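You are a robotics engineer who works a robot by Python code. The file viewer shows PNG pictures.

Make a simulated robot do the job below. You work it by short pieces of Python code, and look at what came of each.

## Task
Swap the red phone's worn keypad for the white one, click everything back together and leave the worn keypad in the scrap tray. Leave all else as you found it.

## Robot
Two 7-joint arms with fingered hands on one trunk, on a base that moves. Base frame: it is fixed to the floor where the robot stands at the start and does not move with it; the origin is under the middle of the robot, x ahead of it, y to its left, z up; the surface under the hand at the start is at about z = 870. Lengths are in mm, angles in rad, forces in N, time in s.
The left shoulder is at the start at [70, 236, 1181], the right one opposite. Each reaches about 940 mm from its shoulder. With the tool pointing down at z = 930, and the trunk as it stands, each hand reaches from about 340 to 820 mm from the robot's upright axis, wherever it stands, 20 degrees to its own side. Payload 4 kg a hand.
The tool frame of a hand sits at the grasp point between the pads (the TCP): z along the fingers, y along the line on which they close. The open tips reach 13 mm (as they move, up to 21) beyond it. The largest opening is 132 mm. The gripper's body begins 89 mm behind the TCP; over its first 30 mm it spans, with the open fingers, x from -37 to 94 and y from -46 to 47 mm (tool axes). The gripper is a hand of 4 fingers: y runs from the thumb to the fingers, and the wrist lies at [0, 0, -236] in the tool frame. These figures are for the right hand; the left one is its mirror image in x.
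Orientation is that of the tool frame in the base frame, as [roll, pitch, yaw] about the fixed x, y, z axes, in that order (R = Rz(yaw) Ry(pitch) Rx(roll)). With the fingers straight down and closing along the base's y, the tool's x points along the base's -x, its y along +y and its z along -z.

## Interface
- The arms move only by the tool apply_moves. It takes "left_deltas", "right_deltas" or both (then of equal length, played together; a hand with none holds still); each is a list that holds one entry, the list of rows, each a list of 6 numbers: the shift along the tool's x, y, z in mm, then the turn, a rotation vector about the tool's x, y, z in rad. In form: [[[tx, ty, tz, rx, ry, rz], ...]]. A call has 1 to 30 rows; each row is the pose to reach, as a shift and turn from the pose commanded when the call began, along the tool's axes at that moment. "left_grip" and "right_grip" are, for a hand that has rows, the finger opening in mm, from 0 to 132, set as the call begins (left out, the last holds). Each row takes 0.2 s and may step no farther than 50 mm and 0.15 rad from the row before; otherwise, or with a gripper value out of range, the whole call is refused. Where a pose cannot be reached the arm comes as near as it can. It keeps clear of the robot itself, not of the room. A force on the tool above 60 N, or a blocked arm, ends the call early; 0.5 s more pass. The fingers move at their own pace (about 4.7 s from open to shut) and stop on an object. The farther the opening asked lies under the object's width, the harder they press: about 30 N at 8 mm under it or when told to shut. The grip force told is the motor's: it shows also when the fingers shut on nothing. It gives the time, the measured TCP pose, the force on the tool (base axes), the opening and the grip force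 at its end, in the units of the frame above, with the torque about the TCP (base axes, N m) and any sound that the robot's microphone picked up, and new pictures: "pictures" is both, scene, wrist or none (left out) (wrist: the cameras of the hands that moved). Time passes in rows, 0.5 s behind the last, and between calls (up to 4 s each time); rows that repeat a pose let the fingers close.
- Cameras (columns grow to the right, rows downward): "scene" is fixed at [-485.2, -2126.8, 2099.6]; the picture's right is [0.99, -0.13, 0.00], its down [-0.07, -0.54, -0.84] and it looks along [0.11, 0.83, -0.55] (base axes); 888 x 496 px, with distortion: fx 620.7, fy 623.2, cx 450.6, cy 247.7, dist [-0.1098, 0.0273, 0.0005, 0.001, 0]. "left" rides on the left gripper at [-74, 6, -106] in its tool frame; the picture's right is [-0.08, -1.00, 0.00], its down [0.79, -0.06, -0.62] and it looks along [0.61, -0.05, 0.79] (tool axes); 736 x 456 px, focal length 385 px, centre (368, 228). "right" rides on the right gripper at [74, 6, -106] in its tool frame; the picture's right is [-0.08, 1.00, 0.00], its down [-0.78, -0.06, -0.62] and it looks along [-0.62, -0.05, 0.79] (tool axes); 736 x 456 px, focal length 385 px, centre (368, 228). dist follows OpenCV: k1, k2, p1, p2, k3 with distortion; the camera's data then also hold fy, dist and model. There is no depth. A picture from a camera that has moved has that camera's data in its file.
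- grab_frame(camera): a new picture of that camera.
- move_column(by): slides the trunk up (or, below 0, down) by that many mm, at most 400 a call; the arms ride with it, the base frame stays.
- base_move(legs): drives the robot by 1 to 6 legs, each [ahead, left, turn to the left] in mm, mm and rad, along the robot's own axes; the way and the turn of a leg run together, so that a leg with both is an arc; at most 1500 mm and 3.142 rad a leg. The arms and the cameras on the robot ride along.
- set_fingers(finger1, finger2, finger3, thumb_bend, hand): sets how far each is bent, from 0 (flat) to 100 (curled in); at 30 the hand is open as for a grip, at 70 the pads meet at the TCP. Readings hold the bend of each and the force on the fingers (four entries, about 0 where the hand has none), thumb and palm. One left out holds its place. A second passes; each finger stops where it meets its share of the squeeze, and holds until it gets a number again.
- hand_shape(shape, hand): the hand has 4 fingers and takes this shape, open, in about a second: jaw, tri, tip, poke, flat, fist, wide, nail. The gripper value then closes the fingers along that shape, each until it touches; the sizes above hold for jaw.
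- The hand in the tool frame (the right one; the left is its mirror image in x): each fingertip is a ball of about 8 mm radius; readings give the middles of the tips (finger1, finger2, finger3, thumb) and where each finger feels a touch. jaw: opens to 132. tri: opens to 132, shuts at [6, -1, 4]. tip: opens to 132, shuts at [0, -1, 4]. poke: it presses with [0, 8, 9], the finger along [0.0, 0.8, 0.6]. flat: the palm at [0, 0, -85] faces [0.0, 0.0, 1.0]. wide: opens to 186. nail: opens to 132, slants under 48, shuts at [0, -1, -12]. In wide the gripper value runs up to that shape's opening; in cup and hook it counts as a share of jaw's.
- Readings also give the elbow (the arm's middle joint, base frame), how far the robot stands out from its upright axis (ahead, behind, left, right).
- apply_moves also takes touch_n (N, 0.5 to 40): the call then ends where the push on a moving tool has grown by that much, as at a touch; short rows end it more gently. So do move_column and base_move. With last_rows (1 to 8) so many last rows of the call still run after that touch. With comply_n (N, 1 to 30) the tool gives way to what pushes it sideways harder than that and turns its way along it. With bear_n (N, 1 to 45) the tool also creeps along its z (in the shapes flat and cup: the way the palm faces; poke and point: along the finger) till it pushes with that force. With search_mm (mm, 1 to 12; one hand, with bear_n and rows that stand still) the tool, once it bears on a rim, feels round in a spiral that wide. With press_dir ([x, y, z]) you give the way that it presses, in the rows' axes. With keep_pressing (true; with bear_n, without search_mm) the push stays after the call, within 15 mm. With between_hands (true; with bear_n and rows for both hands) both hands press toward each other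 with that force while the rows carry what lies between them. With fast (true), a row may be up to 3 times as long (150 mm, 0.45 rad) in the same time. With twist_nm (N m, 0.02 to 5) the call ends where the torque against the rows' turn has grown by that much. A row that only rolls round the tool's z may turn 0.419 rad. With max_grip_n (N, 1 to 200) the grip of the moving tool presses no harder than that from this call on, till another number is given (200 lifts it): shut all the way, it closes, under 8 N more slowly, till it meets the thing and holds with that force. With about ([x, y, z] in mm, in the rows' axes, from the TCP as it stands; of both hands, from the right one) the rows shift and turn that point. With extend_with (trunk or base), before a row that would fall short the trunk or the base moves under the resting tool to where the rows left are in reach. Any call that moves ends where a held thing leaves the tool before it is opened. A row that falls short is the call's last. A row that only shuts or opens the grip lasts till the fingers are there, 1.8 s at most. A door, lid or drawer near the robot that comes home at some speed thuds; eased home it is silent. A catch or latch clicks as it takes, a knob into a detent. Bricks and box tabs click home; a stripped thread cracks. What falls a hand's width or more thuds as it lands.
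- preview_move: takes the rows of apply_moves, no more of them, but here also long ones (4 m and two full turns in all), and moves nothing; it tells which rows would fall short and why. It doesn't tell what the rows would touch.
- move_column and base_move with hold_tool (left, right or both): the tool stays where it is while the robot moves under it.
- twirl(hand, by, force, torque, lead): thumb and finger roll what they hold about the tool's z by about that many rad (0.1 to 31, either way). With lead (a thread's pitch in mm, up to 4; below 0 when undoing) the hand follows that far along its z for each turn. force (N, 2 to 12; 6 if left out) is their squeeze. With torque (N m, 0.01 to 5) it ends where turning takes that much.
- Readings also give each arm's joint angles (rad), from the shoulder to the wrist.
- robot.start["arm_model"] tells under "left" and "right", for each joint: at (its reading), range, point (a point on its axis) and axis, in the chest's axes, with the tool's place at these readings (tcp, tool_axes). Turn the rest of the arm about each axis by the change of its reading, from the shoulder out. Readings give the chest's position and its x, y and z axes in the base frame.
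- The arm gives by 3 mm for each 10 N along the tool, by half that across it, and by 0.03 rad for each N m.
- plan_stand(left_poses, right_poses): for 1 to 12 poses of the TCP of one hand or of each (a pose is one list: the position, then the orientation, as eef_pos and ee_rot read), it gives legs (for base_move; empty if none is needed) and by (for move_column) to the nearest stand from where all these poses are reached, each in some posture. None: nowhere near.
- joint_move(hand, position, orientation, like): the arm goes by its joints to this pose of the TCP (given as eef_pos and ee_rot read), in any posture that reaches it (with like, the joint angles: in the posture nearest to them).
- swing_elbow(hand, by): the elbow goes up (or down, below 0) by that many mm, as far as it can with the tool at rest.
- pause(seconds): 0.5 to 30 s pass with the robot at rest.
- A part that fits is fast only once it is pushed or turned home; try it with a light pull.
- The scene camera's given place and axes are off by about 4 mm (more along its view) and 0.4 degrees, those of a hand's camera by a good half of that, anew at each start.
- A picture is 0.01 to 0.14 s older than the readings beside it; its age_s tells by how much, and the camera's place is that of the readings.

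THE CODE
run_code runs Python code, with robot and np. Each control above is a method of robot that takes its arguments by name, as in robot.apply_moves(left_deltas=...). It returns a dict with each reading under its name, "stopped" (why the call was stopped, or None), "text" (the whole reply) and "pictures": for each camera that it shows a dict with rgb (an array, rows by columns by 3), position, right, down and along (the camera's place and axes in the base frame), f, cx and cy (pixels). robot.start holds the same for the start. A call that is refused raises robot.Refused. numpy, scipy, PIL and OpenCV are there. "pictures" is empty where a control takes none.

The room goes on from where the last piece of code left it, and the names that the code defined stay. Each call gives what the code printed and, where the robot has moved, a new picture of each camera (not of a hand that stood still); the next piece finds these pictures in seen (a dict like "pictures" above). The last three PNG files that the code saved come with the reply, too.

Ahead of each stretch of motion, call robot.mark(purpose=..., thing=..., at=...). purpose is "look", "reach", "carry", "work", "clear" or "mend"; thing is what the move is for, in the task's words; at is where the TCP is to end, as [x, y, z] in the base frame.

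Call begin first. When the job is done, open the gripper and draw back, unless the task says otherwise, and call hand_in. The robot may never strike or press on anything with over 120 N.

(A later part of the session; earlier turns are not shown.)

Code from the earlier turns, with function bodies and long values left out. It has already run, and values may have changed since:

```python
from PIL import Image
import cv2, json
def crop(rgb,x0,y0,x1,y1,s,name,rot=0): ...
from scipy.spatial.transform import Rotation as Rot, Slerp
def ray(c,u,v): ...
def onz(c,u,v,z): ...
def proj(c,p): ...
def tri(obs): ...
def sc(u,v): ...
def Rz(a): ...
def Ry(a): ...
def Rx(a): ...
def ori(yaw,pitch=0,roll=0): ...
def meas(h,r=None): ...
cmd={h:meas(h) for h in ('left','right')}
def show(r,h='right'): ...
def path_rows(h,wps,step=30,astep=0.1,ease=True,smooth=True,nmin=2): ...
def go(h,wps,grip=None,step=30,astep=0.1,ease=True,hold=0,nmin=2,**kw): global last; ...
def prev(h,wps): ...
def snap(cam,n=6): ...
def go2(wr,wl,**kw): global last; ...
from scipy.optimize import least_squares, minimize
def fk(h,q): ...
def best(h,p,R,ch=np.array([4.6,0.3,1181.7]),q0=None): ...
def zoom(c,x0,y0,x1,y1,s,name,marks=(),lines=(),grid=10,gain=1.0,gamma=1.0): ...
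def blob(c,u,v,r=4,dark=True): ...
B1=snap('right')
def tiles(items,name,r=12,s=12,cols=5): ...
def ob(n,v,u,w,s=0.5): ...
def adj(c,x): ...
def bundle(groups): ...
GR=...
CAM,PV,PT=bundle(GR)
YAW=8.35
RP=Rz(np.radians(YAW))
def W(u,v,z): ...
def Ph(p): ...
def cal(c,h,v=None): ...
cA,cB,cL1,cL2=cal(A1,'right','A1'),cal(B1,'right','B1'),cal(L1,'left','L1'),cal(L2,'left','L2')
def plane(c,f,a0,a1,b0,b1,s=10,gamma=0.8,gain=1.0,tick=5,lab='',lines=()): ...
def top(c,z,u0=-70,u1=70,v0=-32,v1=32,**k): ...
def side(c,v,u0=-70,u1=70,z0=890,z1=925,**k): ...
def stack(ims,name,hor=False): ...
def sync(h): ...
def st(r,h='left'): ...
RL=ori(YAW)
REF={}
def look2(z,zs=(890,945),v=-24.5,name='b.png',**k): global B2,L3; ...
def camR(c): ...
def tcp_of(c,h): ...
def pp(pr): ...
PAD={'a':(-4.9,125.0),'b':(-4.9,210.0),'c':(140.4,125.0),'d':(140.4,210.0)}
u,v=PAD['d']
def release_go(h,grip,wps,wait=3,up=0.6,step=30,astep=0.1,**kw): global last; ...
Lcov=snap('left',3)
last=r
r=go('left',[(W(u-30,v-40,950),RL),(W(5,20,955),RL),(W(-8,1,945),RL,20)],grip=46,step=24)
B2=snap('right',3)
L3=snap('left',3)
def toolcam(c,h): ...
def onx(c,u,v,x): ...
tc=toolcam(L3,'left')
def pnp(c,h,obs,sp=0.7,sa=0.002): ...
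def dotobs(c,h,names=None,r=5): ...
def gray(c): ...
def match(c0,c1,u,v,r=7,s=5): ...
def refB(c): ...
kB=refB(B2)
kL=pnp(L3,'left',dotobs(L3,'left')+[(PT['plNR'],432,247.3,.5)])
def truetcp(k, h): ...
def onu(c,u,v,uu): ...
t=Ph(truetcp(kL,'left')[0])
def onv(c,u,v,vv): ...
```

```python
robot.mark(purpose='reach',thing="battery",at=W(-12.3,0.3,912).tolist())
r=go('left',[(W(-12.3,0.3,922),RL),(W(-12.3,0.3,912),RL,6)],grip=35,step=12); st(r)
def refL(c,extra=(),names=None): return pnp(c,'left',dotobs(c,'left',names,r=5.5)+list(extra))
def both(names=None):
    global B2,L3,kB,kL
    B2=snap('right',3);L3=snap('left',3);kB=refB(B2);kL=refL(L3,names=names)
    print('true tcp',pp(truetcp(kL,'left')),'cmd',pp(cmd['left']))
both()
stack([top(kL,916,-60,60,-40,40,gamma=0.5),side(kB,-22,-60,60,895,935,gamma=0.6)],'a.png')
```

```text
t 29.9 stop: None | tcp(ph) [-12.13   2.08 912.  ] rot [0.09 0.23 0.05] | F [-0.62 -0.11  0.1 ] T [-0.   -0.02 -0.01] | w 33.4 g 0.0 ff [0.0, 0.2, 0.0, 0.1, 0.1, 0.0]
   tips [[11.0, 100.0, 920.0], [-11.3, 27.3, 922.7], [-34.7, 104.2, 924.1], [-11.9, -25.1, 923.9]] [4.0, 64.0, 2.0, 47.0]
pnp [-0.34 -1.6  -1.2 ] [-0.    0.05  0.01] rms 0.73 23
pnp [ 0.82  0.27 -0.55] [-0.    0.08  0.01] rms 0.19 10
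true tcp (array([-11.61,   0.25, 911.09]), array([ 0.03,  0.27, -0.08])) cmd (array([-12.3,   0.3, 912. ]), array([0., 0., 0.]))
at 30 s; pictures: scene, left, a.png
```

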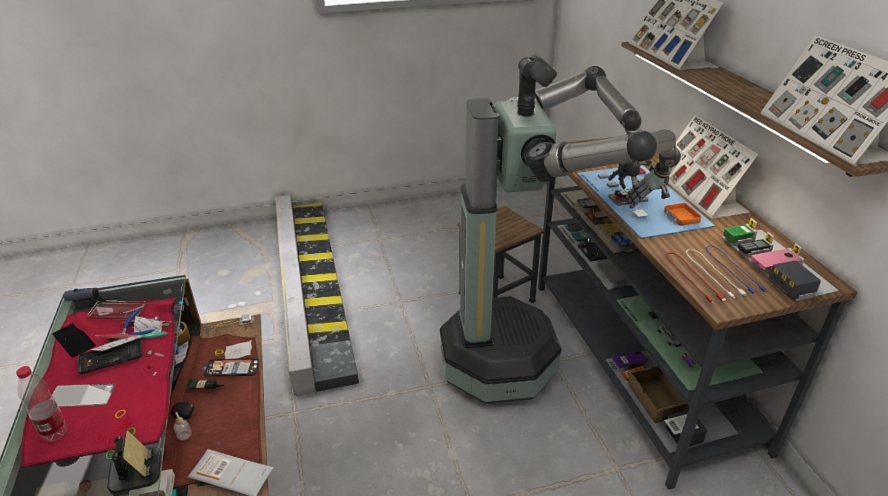

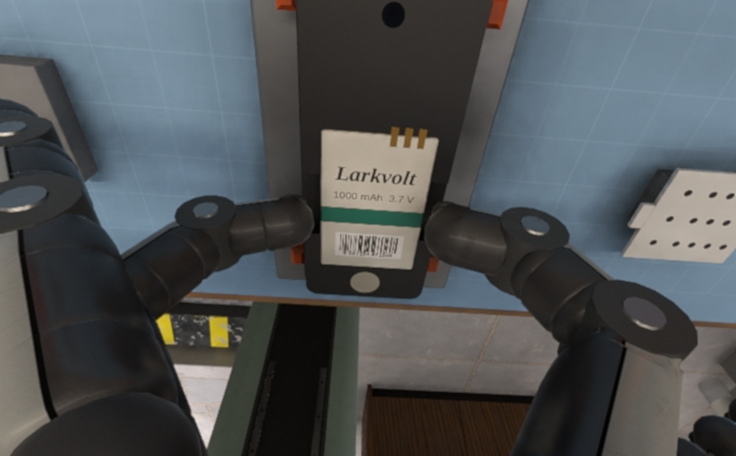

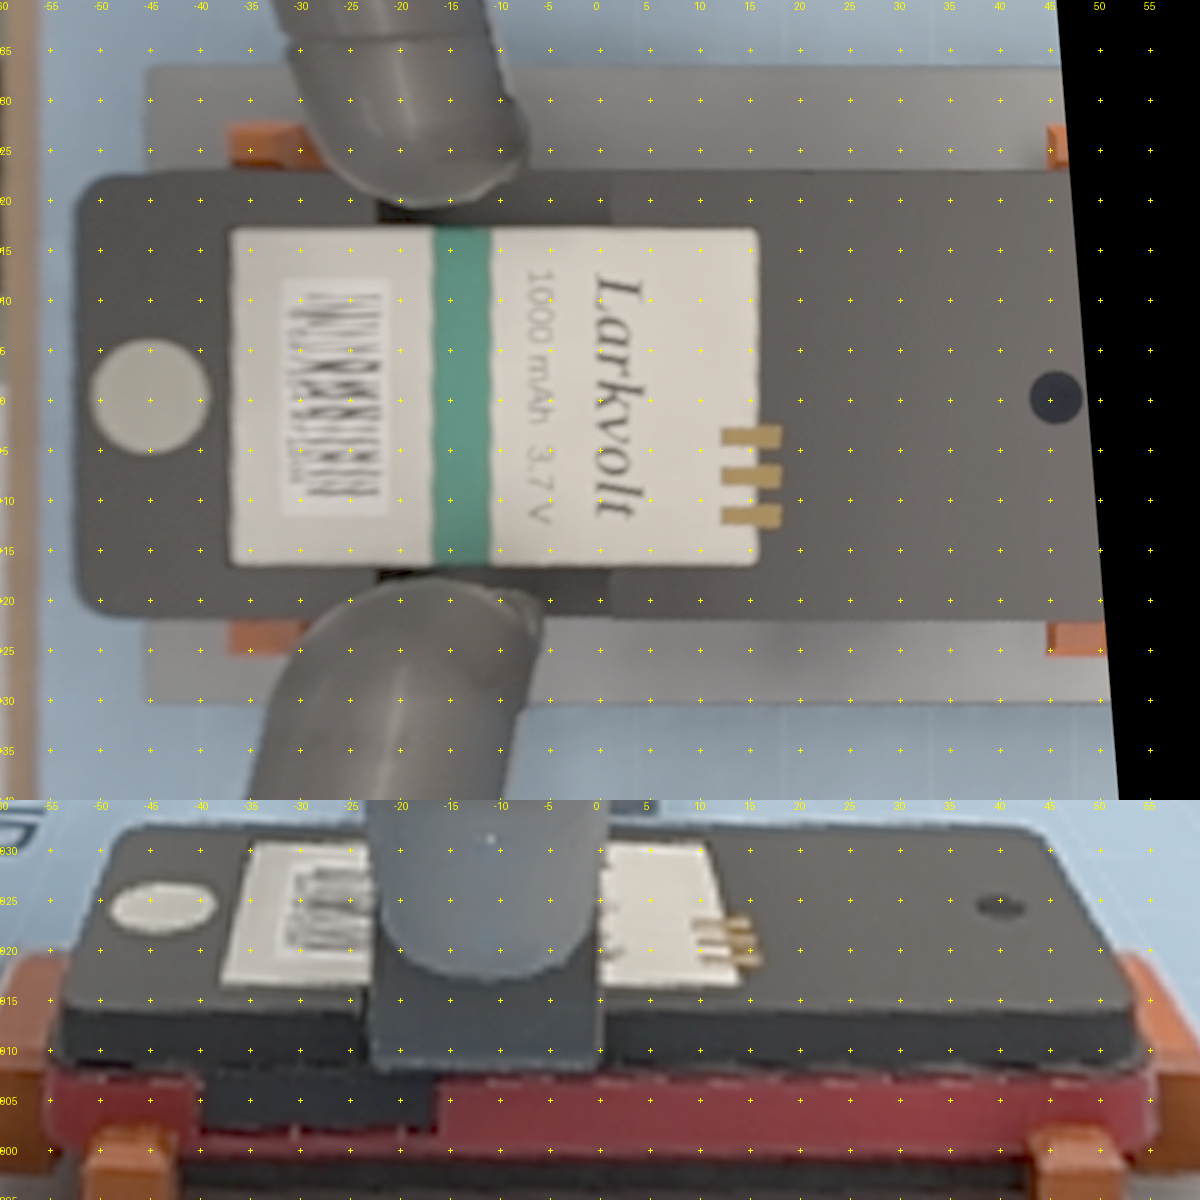

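```python
robot.mark(purpose='reach',thing="battery",at=W(-12.6,-0.4,906).tolist())
r=go('left',[(W(-12.6,-0.4,910.5),RL),(W(-12.6,-0.4,902.5),RL)],step=1.2,ease=False,touch_n=2); st(r)
both()
stack([top(kL,914,-60,60,-40,40,gamma=0.5),side(kB,-22,-60,60,895,935,gamma=0.6)],'a.png')
```

```text
t 32.1 stop: stopped in row 9 (left hand): the force on the tool changed by as much as was asked; the commanded pose now lies on the row's line, as far along as the tool got | tcp(ph) [-11.47   0.37 906.4 ] rot [0.09 0.23 0.11] | F [ 0.14 -0.42  0.1 ] T [ 0.02 -0.02  0.03] | w 35.0 g 0.1 ff [0.0, 0.0, 0.0, 0.1, 0.1, 0.0]
   tips [[10.8, 98.7, 915.8], [-10.7, 25.6, 917.1], [-34.1, 102.5, 918.5], [-11.2, -26.8, 918.3]] [4.0, 64.0, 2.0, 47.0]
   + stopped in row 9 (left hand) the force on the tool changed by as much as was asked; the commanded pose now lies on the row's line, as far along as the tool got
pnp [-0.44 -1.9  -0.98] [-0.04  0.06  0.03] rms 0.99 23
pnp [0.16 0.13 0.01] [-0.01  0.01 -0.01] rms 0.21 9
true tcp (array([-10.65,  -0.72, 904.41]), array([ 0.04,  0.23, -0.04])) cmd (array([-11.47,   0.37, 906.4 ]), array([0.09, 0.23, 0.11]))
at 32 s; pictures: scene, left, a.png
```

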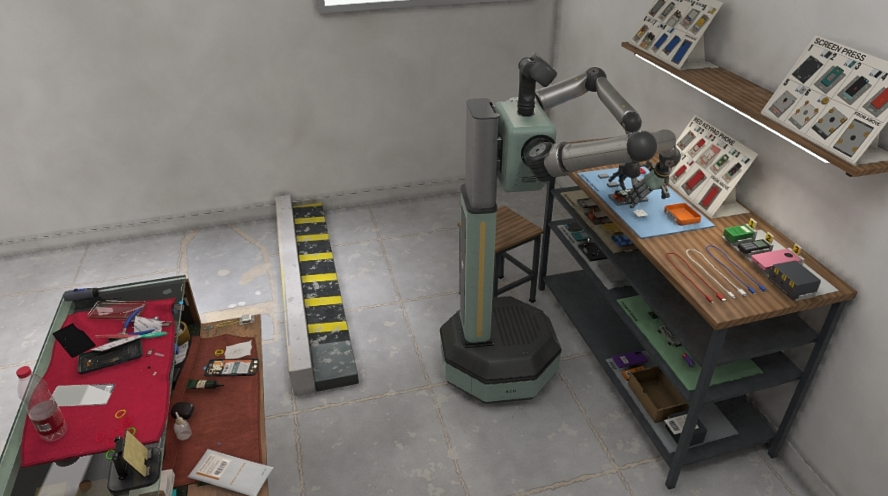

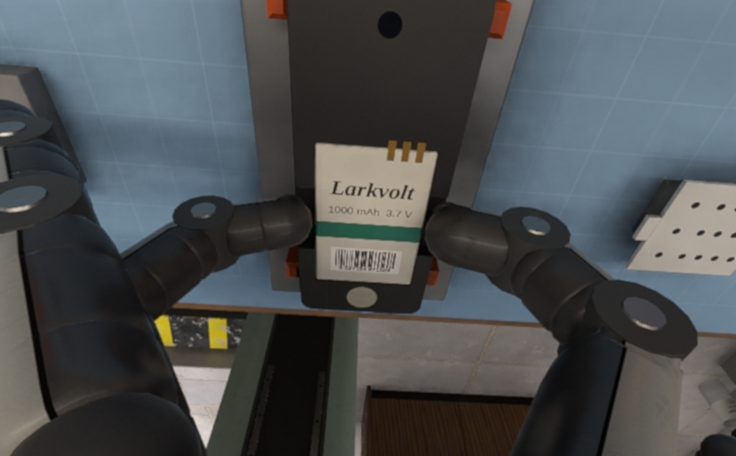

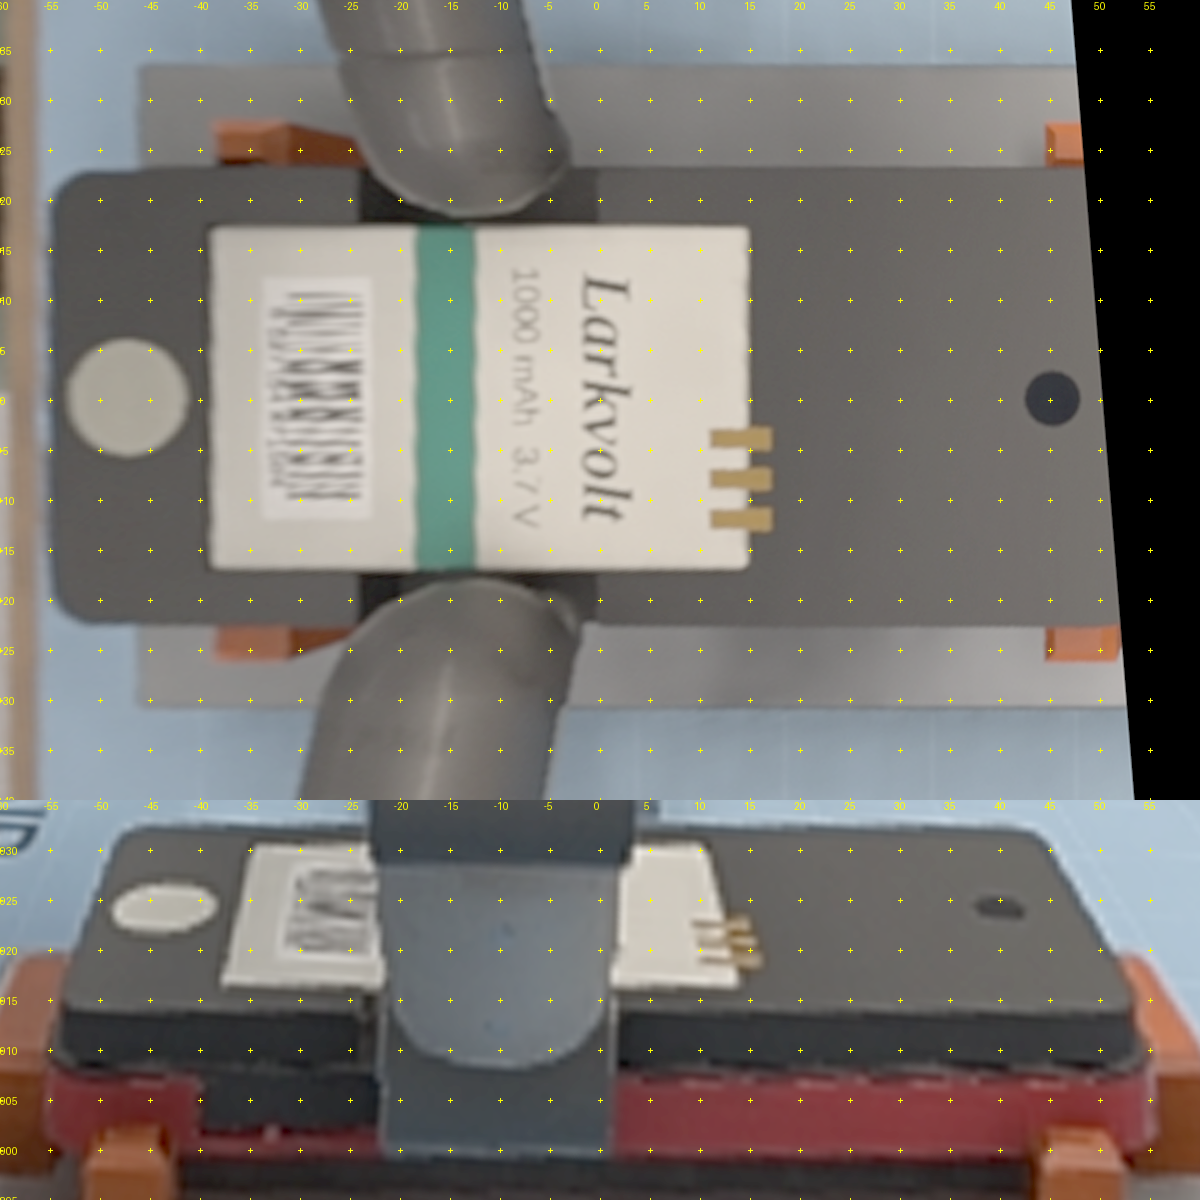

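```python
def still(h,n=3,grip=None,**kw):
    global last
    a={h+'_deltas':[[[0.]*6]*n]}
    if grip is not None: a[h+'_grip']=grip
    r=robot.apply_moves(**a,**kw);last=r;return r
cmd['left']=(W(-12.6,-0.4,905.2),RL)
r=still('left',4,grip=20,max_grip_n=10,bear_n=2); st(r)
both()
stack([top(kL,914,-60,60,-40,40,gamma=0.5),side(kB,-22,-60,60,895,935,gamma=0.6)],'a.png')
```

```text
t 33.6 stop: None | tcp(ph) [-11.85   0.53 904.6 ] rot [0.09 0.17 0.05] | F [-0.64 -0.92  3.3 ] T [0.03 0.01 0.03] | w 28.8 g 5.0 ff [0.1, 3.9, 0.0, 0.1, 5.0, 0.0]
   tips [[10.8, 92.1, 908.8], [-12.0, 20.6, 915.5], [-35.2, 94.1, 909.5], [-12.3, -23.8, 917.4]] [12.0, 68.0, 12.0, 50.0]
   + left_mean force [-0.1, -0.33, 2.19]
   + left_touch [None, [0.3, 16.8, -8.1], None, [-0.2, -18.2, -8.2]]
   + right_mean force [-0.05, -0.18, -0.05]
pnp [-0.47 -1.67 -1.25] [0.01 0.07 0.06] rms 0.58 23
pnp [0.65 0.01 0.06] [ 0.02  0.02 -0.02] rms 0.29 9
true tcp (array([-10.79,   0.46, 904.1 ]), array([-0.02,  0.23, -0.06])) cmd (array([-12.6,  -0.4, 905.2]), array([0., 0., 0.]))
at 34 s; pictures: scene, left, a.png
```

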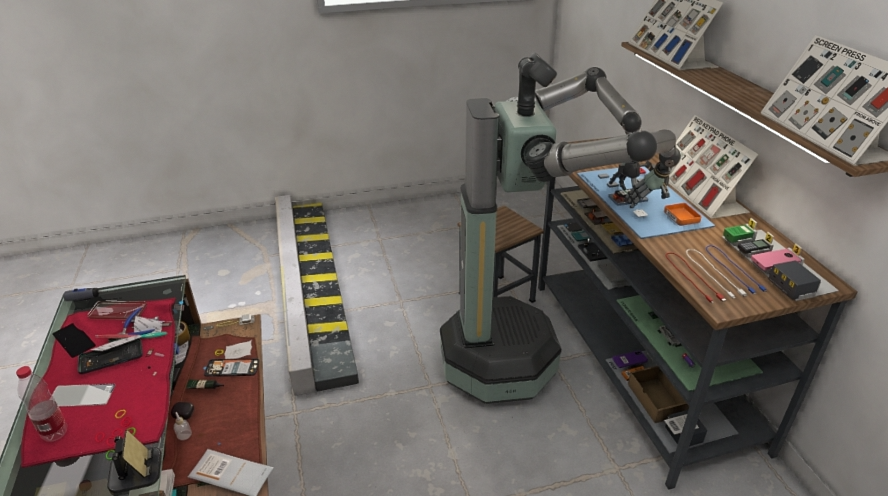

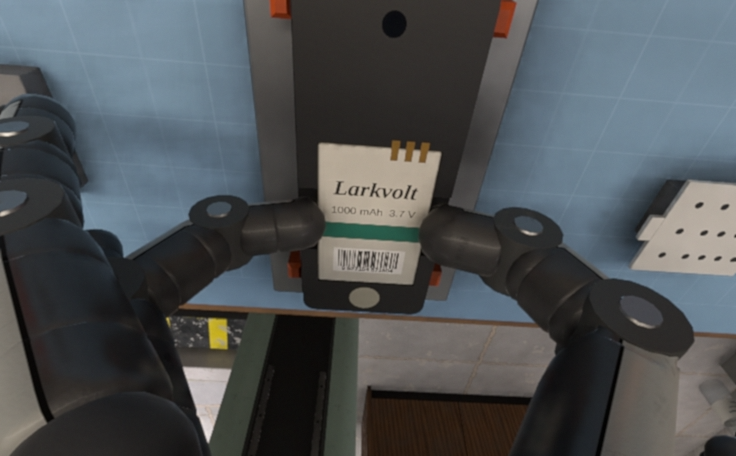

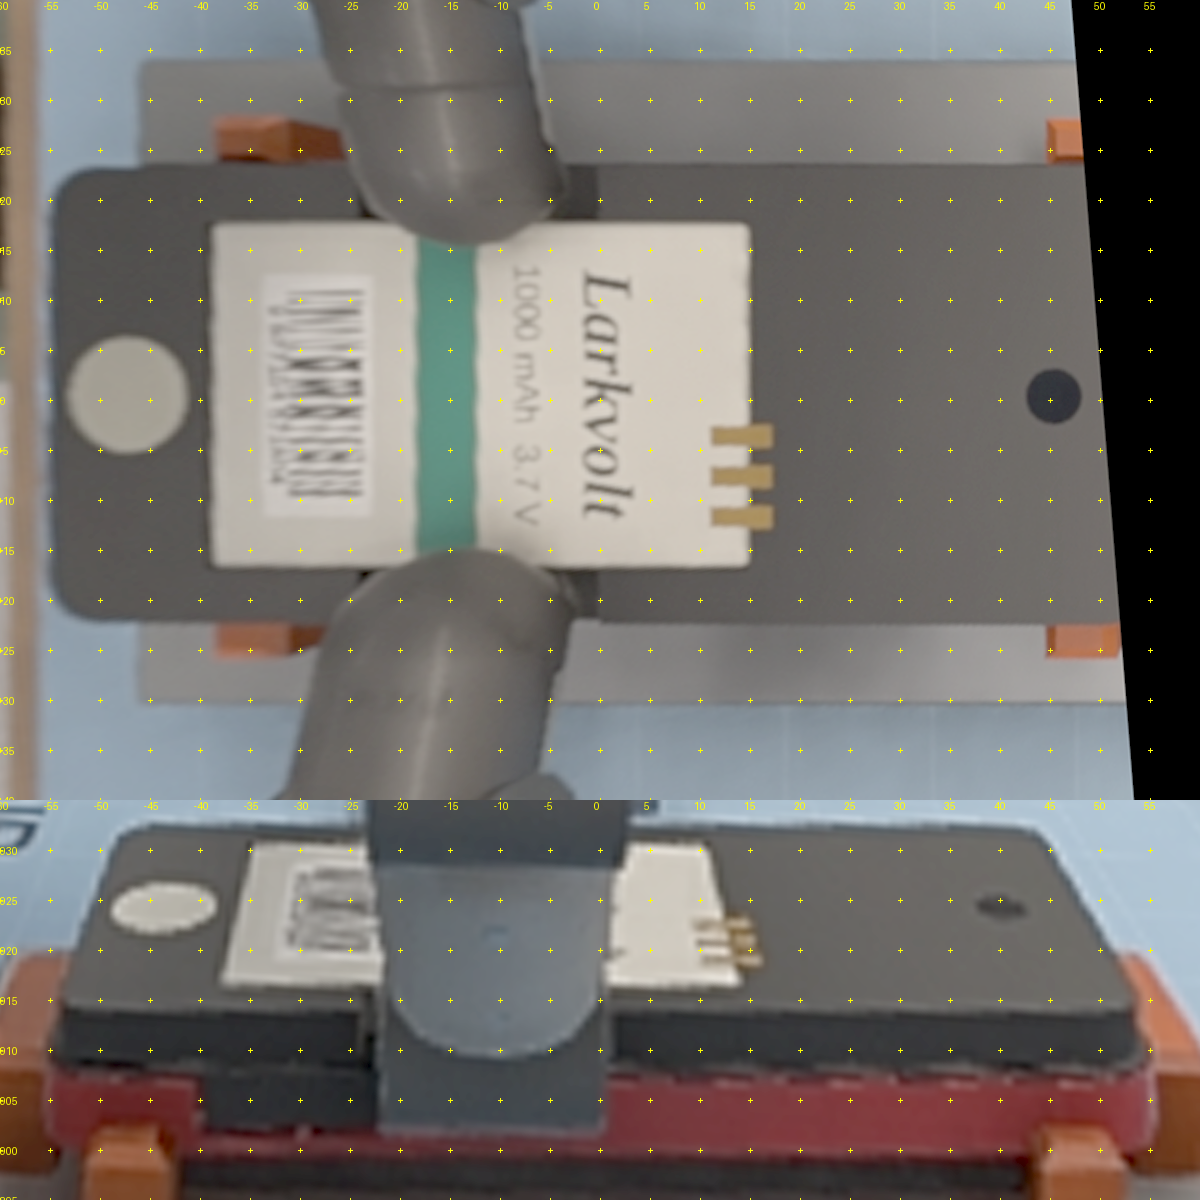

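```python
REF['bat']=dict(L=kL,B=kB,r=last,pose=truetcp(kL,'left'))
cmd['left']=(W(-12.6,-0.4,904.2),RL)
robot.mark(purpose='work',thing="battery",at=W(-12.6,-0.2,918).tolist())
r=go('left',[(W(-12.6,-0.2,918),RL)],step=2,ease=False,touch_n=15); st(r)
both()
stack([top(kL,927.5,-60,60,-40,40,gamma=0.5),side(kB,-17,-60,60,895,945,gamma=0.6)],'a.png')
```

```text
t 35.3 stop: None | tcp(ph) [-11.56   1.09 917.9 ] rot [0.09 0.17 0.11] | F [-0.13 -0.18 -0.5 ] T [-0.02 -0.01  0.01] | w 25.0 g 10.3 ff [0.0, 9.3, 0.1, 0.0, 9.2, 0.0]
   tips [[11.4, 81.1, 916.7], [-11.5, 21.4, 928.3], [-34.6, 81.1, 915.3], [-11.6, -22.5, 930.1]] [24.0, 68.0, 25.0, 50.0]
   + left_touch [None, [-0.1, 15.6, -3.5], None, [0.2, -18.1, -2.8]]
   + heard pop
pnp [-0.41 -1.65 -1.24] [-0.    0.05  0.01] rms 0.84 23
pnp [ 0.01  0.39 -0.1 ] [-0.01  0.01  0.01] rms 0.21 12
true tcp (array([-11.14,   0.19, 916.89]), array([-0.01,  0.32, -0.07])) cmd (array([-12.6,  -0.2, 918. ]), array([0., 0., 0.]))
at 35 s; pictures: scene, left, a.png
```

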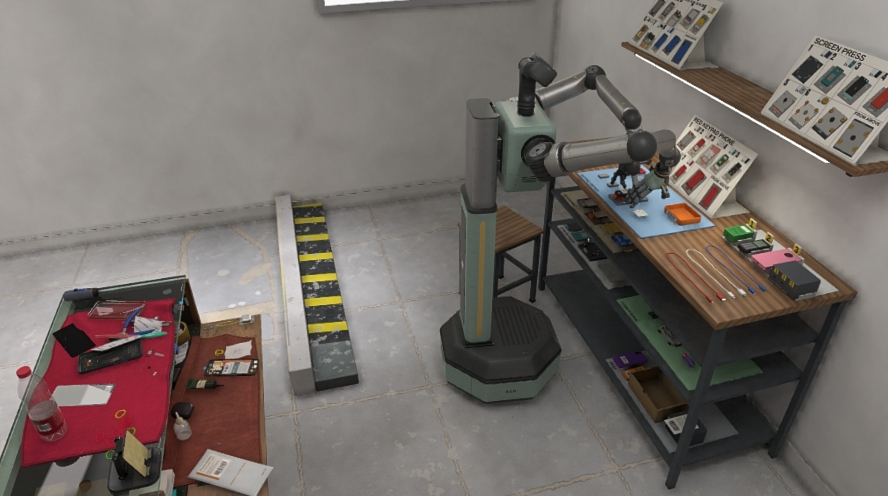

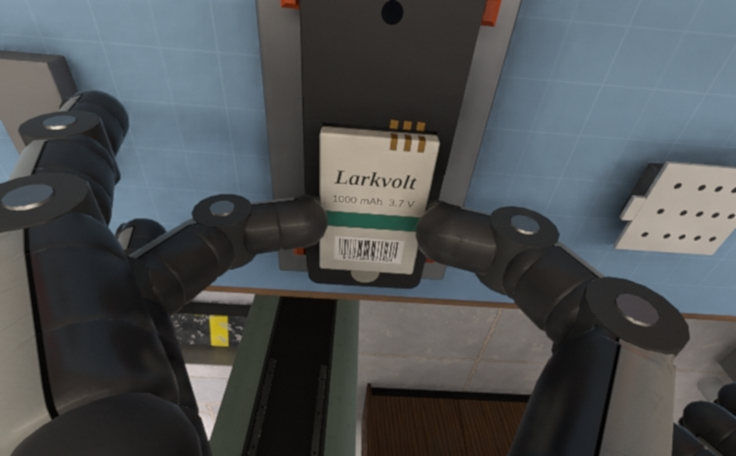

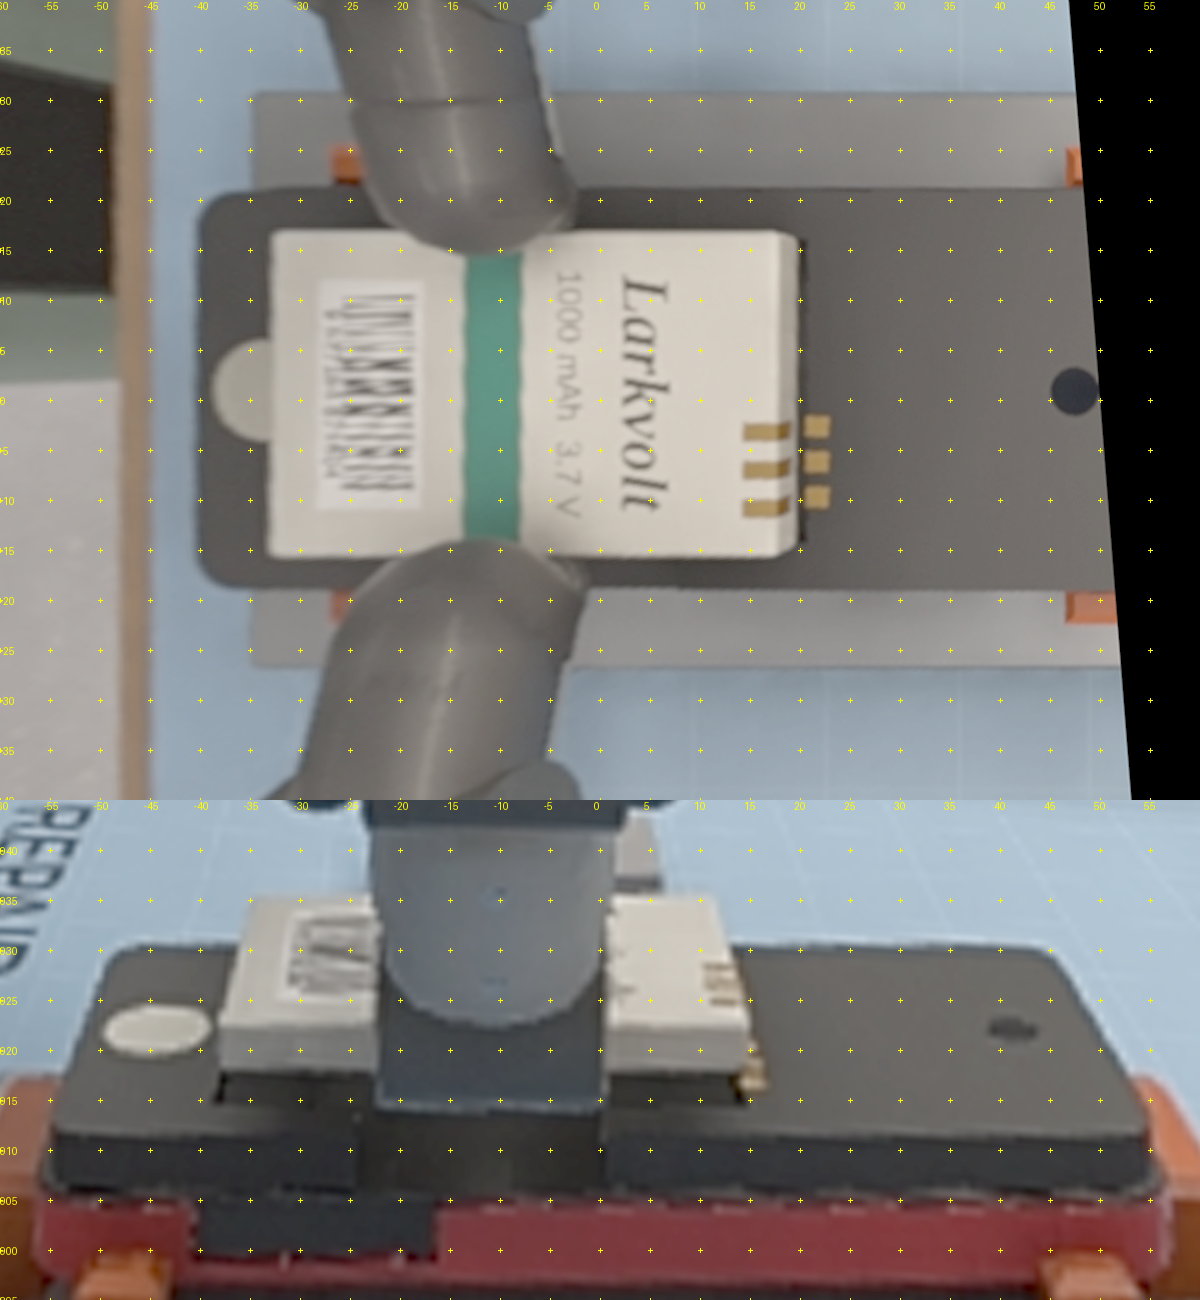

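```python
u,v=PAD['b']
robot.mark(purpose='carry',thing="battery",at=W(u,v,888).tolist())
r=go('left',[(W(-12,8,926),RL,10),(W(-9,70,926),RL),(W(u-.6,v-14,914),RL),(W(u-.6,v-.2,905),RL,12),(W(u-.6,v-.2,895),RL,7)],step=22); st(r)
B2=snap('right',3);L3=snap('left',3);kB=refB(B2)
stack([top(cal(L3,'left'),900,u-70,u+70,v-38,v+38,gamma=0.7),side(kB,v-17,u-70,u+70,870,920)],'a.png')
stack([top(kB,914.2,gamma=0.5),side(kB,-22.7,gamma=0.5)],'b.png')
```

```text
t 39.4 stop: None | tcp(ph) [ -4.28 210.45 895.8 ] rot [0.09 0.23 0.11] | F [ 0.76 -0.31  0.4 ] T [-0.02 -0.01 -0.01] | w 25.0 g 10.0 ff [0.0, 9.1, 0.0, 0.0, 9.1, 0.0]
   tips [[19.4, 288.3, 893.2], [-4.2, 230.7, 906.2], [-27.7, 288.2, 892.6], [-4.3, 186.8, 908.0]] [26.0, 68.0, 26.0, 50.0]
   + left_touch [None, [-0.3, 15.9, -3.0], None, [0.5, -17.2, -2.7]]
pnp [-1.63 -1.08 -0.95] [ 0.05  0.04 -0.05] rms 0.73 21
at 39 s; pictures: scene, left, a.png, b.png
```

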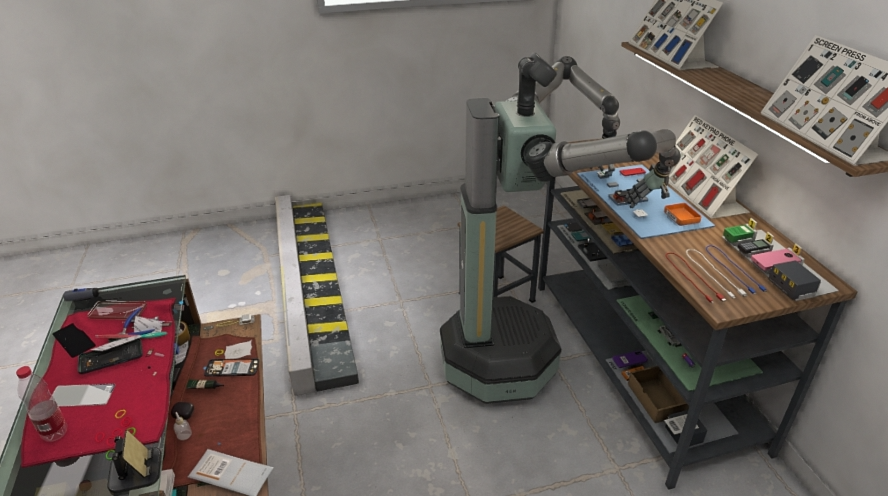

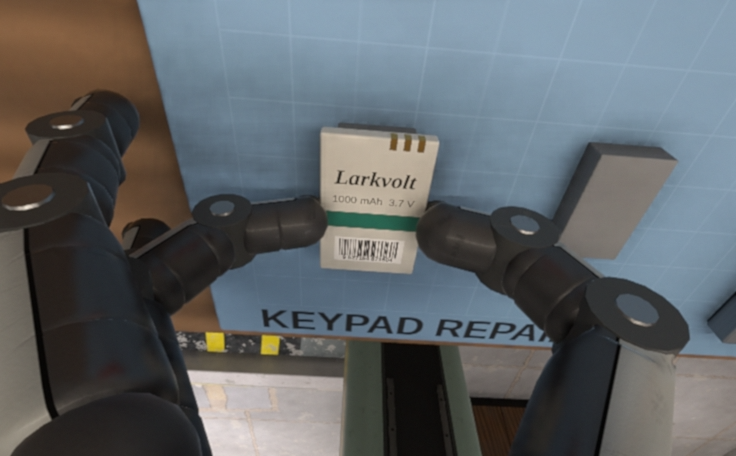

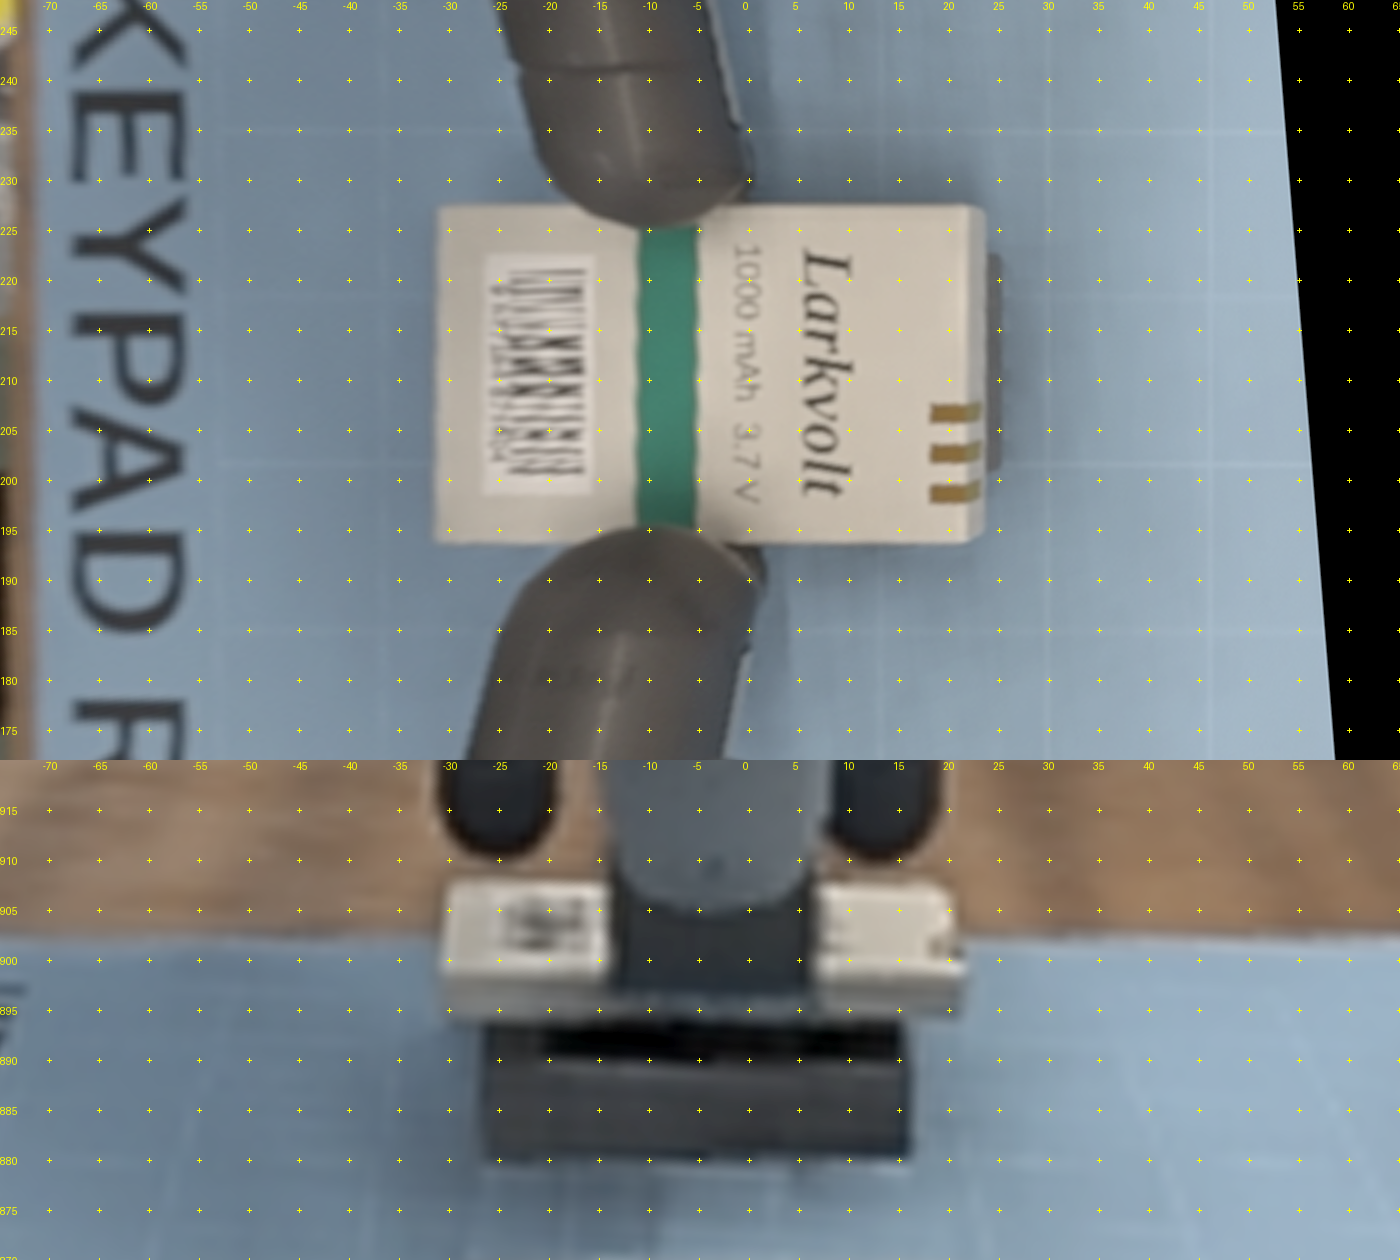

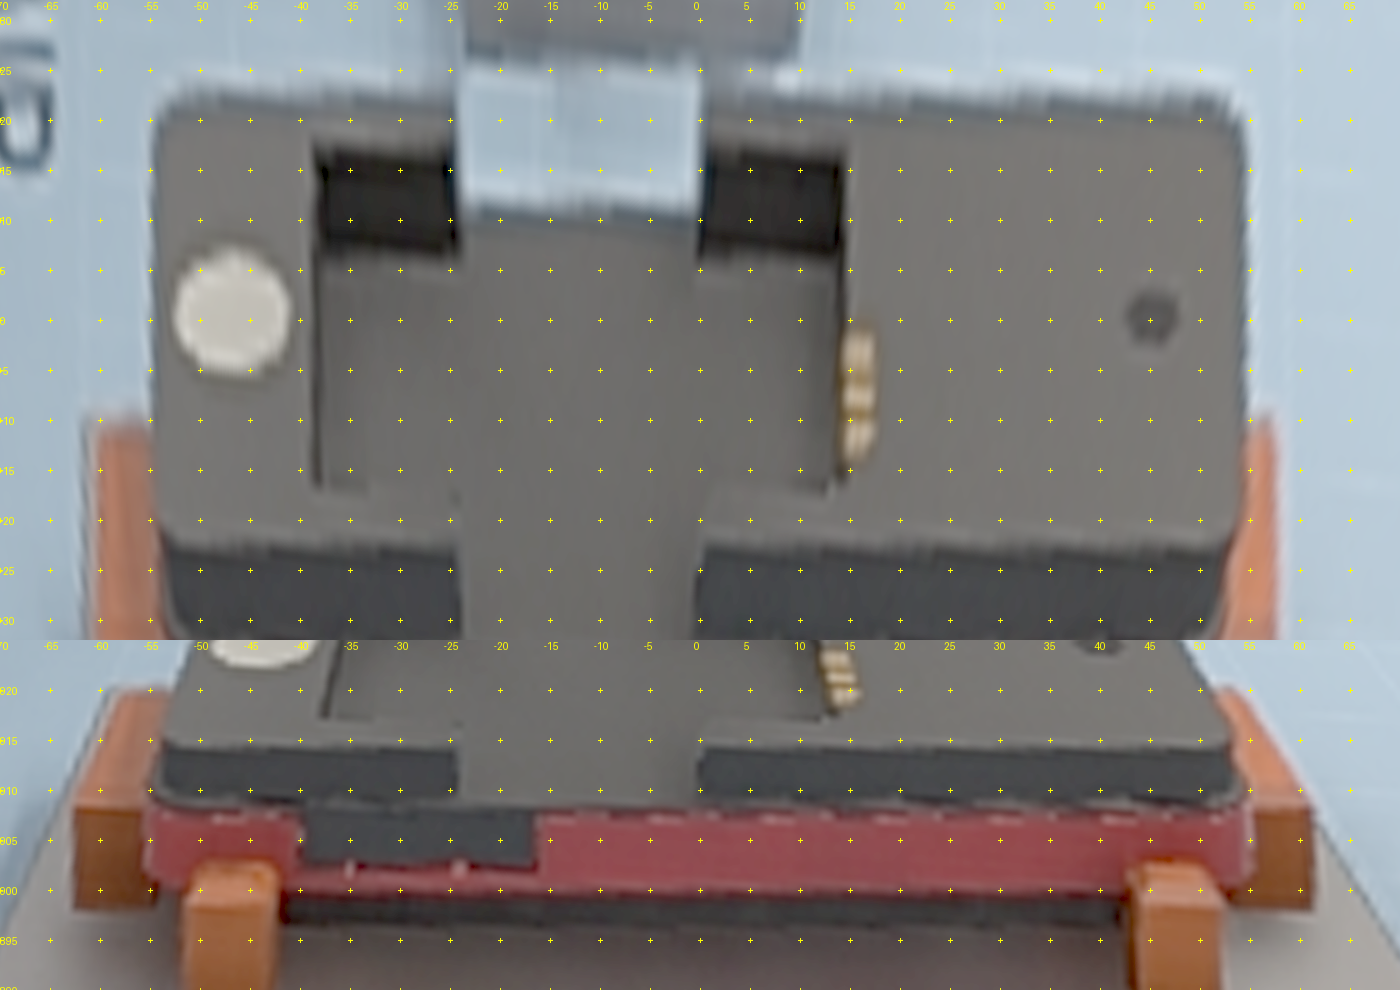

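```python
r=go('left',[(W(u-.6,v-.2,885),RL)],step=1.2,ease=False,touch_n=2); st(r)
B2=snap('right',3);L3=snap('left',3);kB=refB(B2)
stack([top(cal(L3,'left'),893,u-70,u+70,v-38,v+38,gamma=0.7),side(kB,v-17,u-70,u+70,870,920)],'a.png')
```

```text
t 41.4 stop: stopped in row 7 (left hand): the force on the tool changed by as much as was asked; the commanded pose now lies on the row's line, as far along as the tool got | tcp(ph) [ -4.78 211.23 890.1 ] rot [0.09 0.23 0.11] | F [-0.   -0.71 -0.5 ] T [-0.   -0.02  0.  ] | w 25.0 g 9.9 ff [0.0, 9.3, 0.0, 0.0, 9.3, 0.0]
   tips [[18.9, 289.1, 887.5], [-4.7, 231.5, 900.5], [-28.2, 289.0, 886.9], [-4.8, 187.6, 902.3]] [26.0, 68.0, 26.0, 50.0]
   + left_touch [None, [-0.2, 16.1, -3.2], None, [-0.7, -18.4, -2.1]]
   + stopped in row 7 (left hand) the force on the tool changed by as much as was asked; the commanded pose now lies on the row's line, as far along as the tool got
pnp [-1.75 -1.11 -0.92] [ 0.05  0.06 -0.  ] rms 0.99 22
at 41 s; pictures: scene, left, a.png
```

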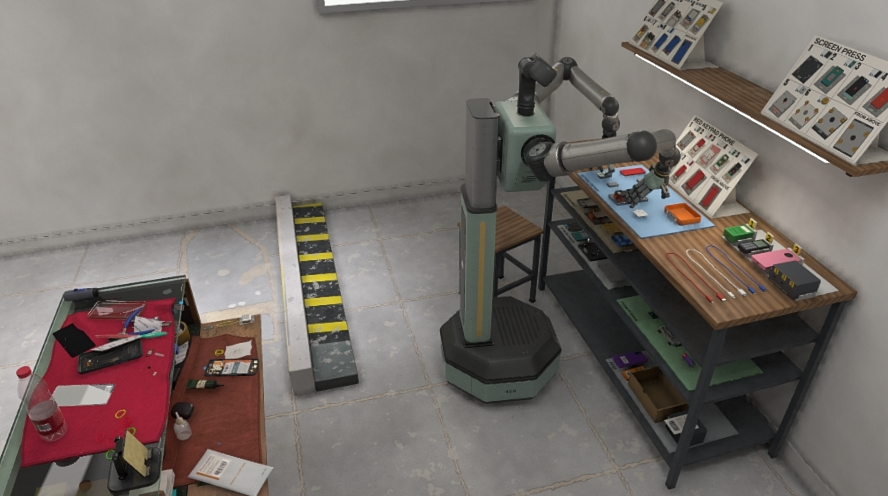

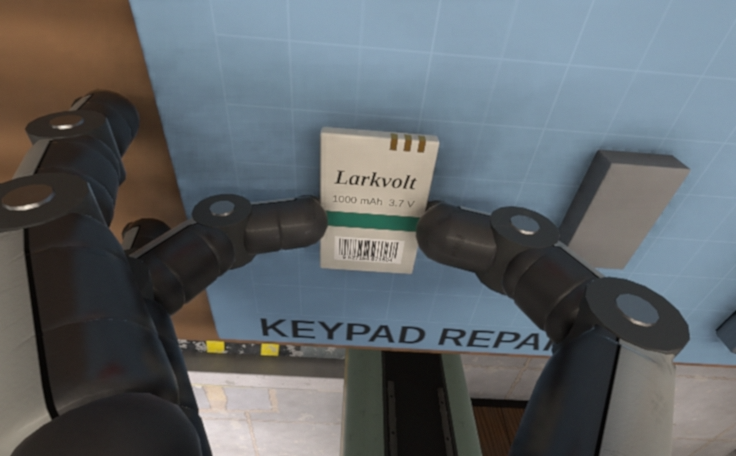

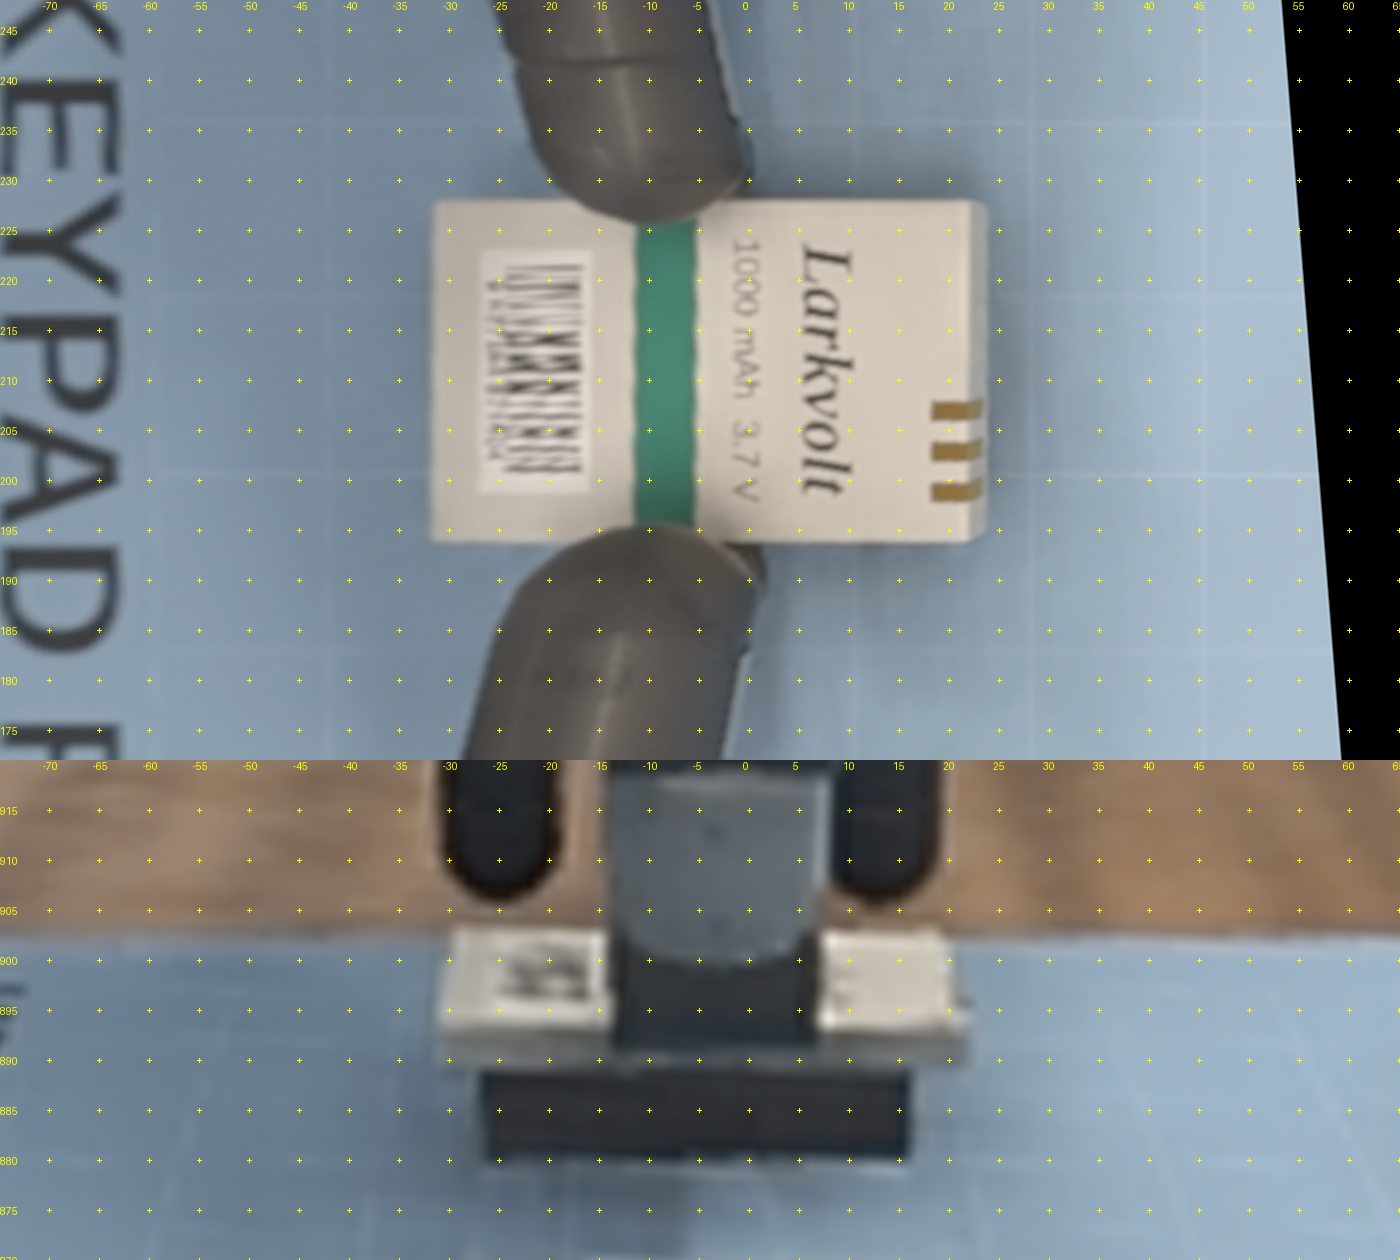

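```python
cmd['left']=(W(u-.6,v-.2,889.5),RL)
robot.mark(purpose='clear',thing="battery",at=W(u,v-15,925).tolist())
r=release_go('left',42,[(W(u-.6,v-.2,905),RL,10),(W(u,v-15,925),RL,20)],wait=4,up=0); st(r)
Lbat=snap('left',3)
robot.mark(purpose='reach',thing="black frame",at=W(0,-0.5,925).tolist())
r=robot.hand_shape(shape='jaw',hand='left'); last=r
RF=ori(YAW,0,1.5)
r=go('left',[(W(u,v-50,945),RL),(W(0,15,945),RF),(W(0,-0.5,935),RF,15),(W(0,-0.5,925),RF,8)],grip=57,step=26); st(r)
both()
stack([top(kL,914.3,-60,60,-45,45,gamma=0.5),side(kB,-37,-60,60,895,935,gamma=0.6)],'a.png')
stack([top(cal(Lbat,'left'),892.8,u-70,u+70,v-38,v+38,gamma=0.7),top(cal(Lcov,'left'),889.2,70,210,v-38,v+38,gamma=0.7)],'b.png')
```

```text
t 44.5 stop: None | tcp(ph) [ -3.08 196.63 924.9 ] rot [0.09 0.23 0.11] | F [ 0.03  0.2  -0.9 ] T [-0.   -0.01  0.  ] | w 40.8 g 0.1 ff [0.0, 0.0, 0.0, 0.0, 0.1, 0.0]
   tips [[19.7, 300.3, 936.7], [-2.9, 226.2, 935.8], [-26.4, 299.0, 937.2], [-2.6, 165.6, 937.9]] [1.0, 61.0, 2.0, 42.0]
t 49.1 stop: None | tcp(ph) [  1.87   1.04 925.3 ] rot [1.41 0.23 0.16] | F [-0.36 -1.06 -0.5 ] T [-0.01  0.02 -0.02] | w 57.4 g 0.1 ff [0.1, 0.0, 0.0, 0.0, 0.1, 0.0]
   tips [[25.0, 38.0, 921.4], [1.9, 37.5, 921.4], [-21.3, 37.4, 921.5], [1.6, -38.2, 920.6]] [53.0, 53.0, 53.0, 52.0]
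pnp [-1.33 -0.74 -0.94] [-0.02 -0.02  0.14] rms 0.77 23
pnp [ 0.03 -0.5   0.27] [ 0.02 -0.03 -0.04] rms 0.22 15
true tcp (array([  2.1 ,   0.46, 924.06]), array([1.39, 0.12, 0.04])) cmd (array([  0. ,  -0.5, 925. ]), array([ 1.5,  0. , -0. ]))
at 49 s; pictures: scene, left, a.png, b.png
```

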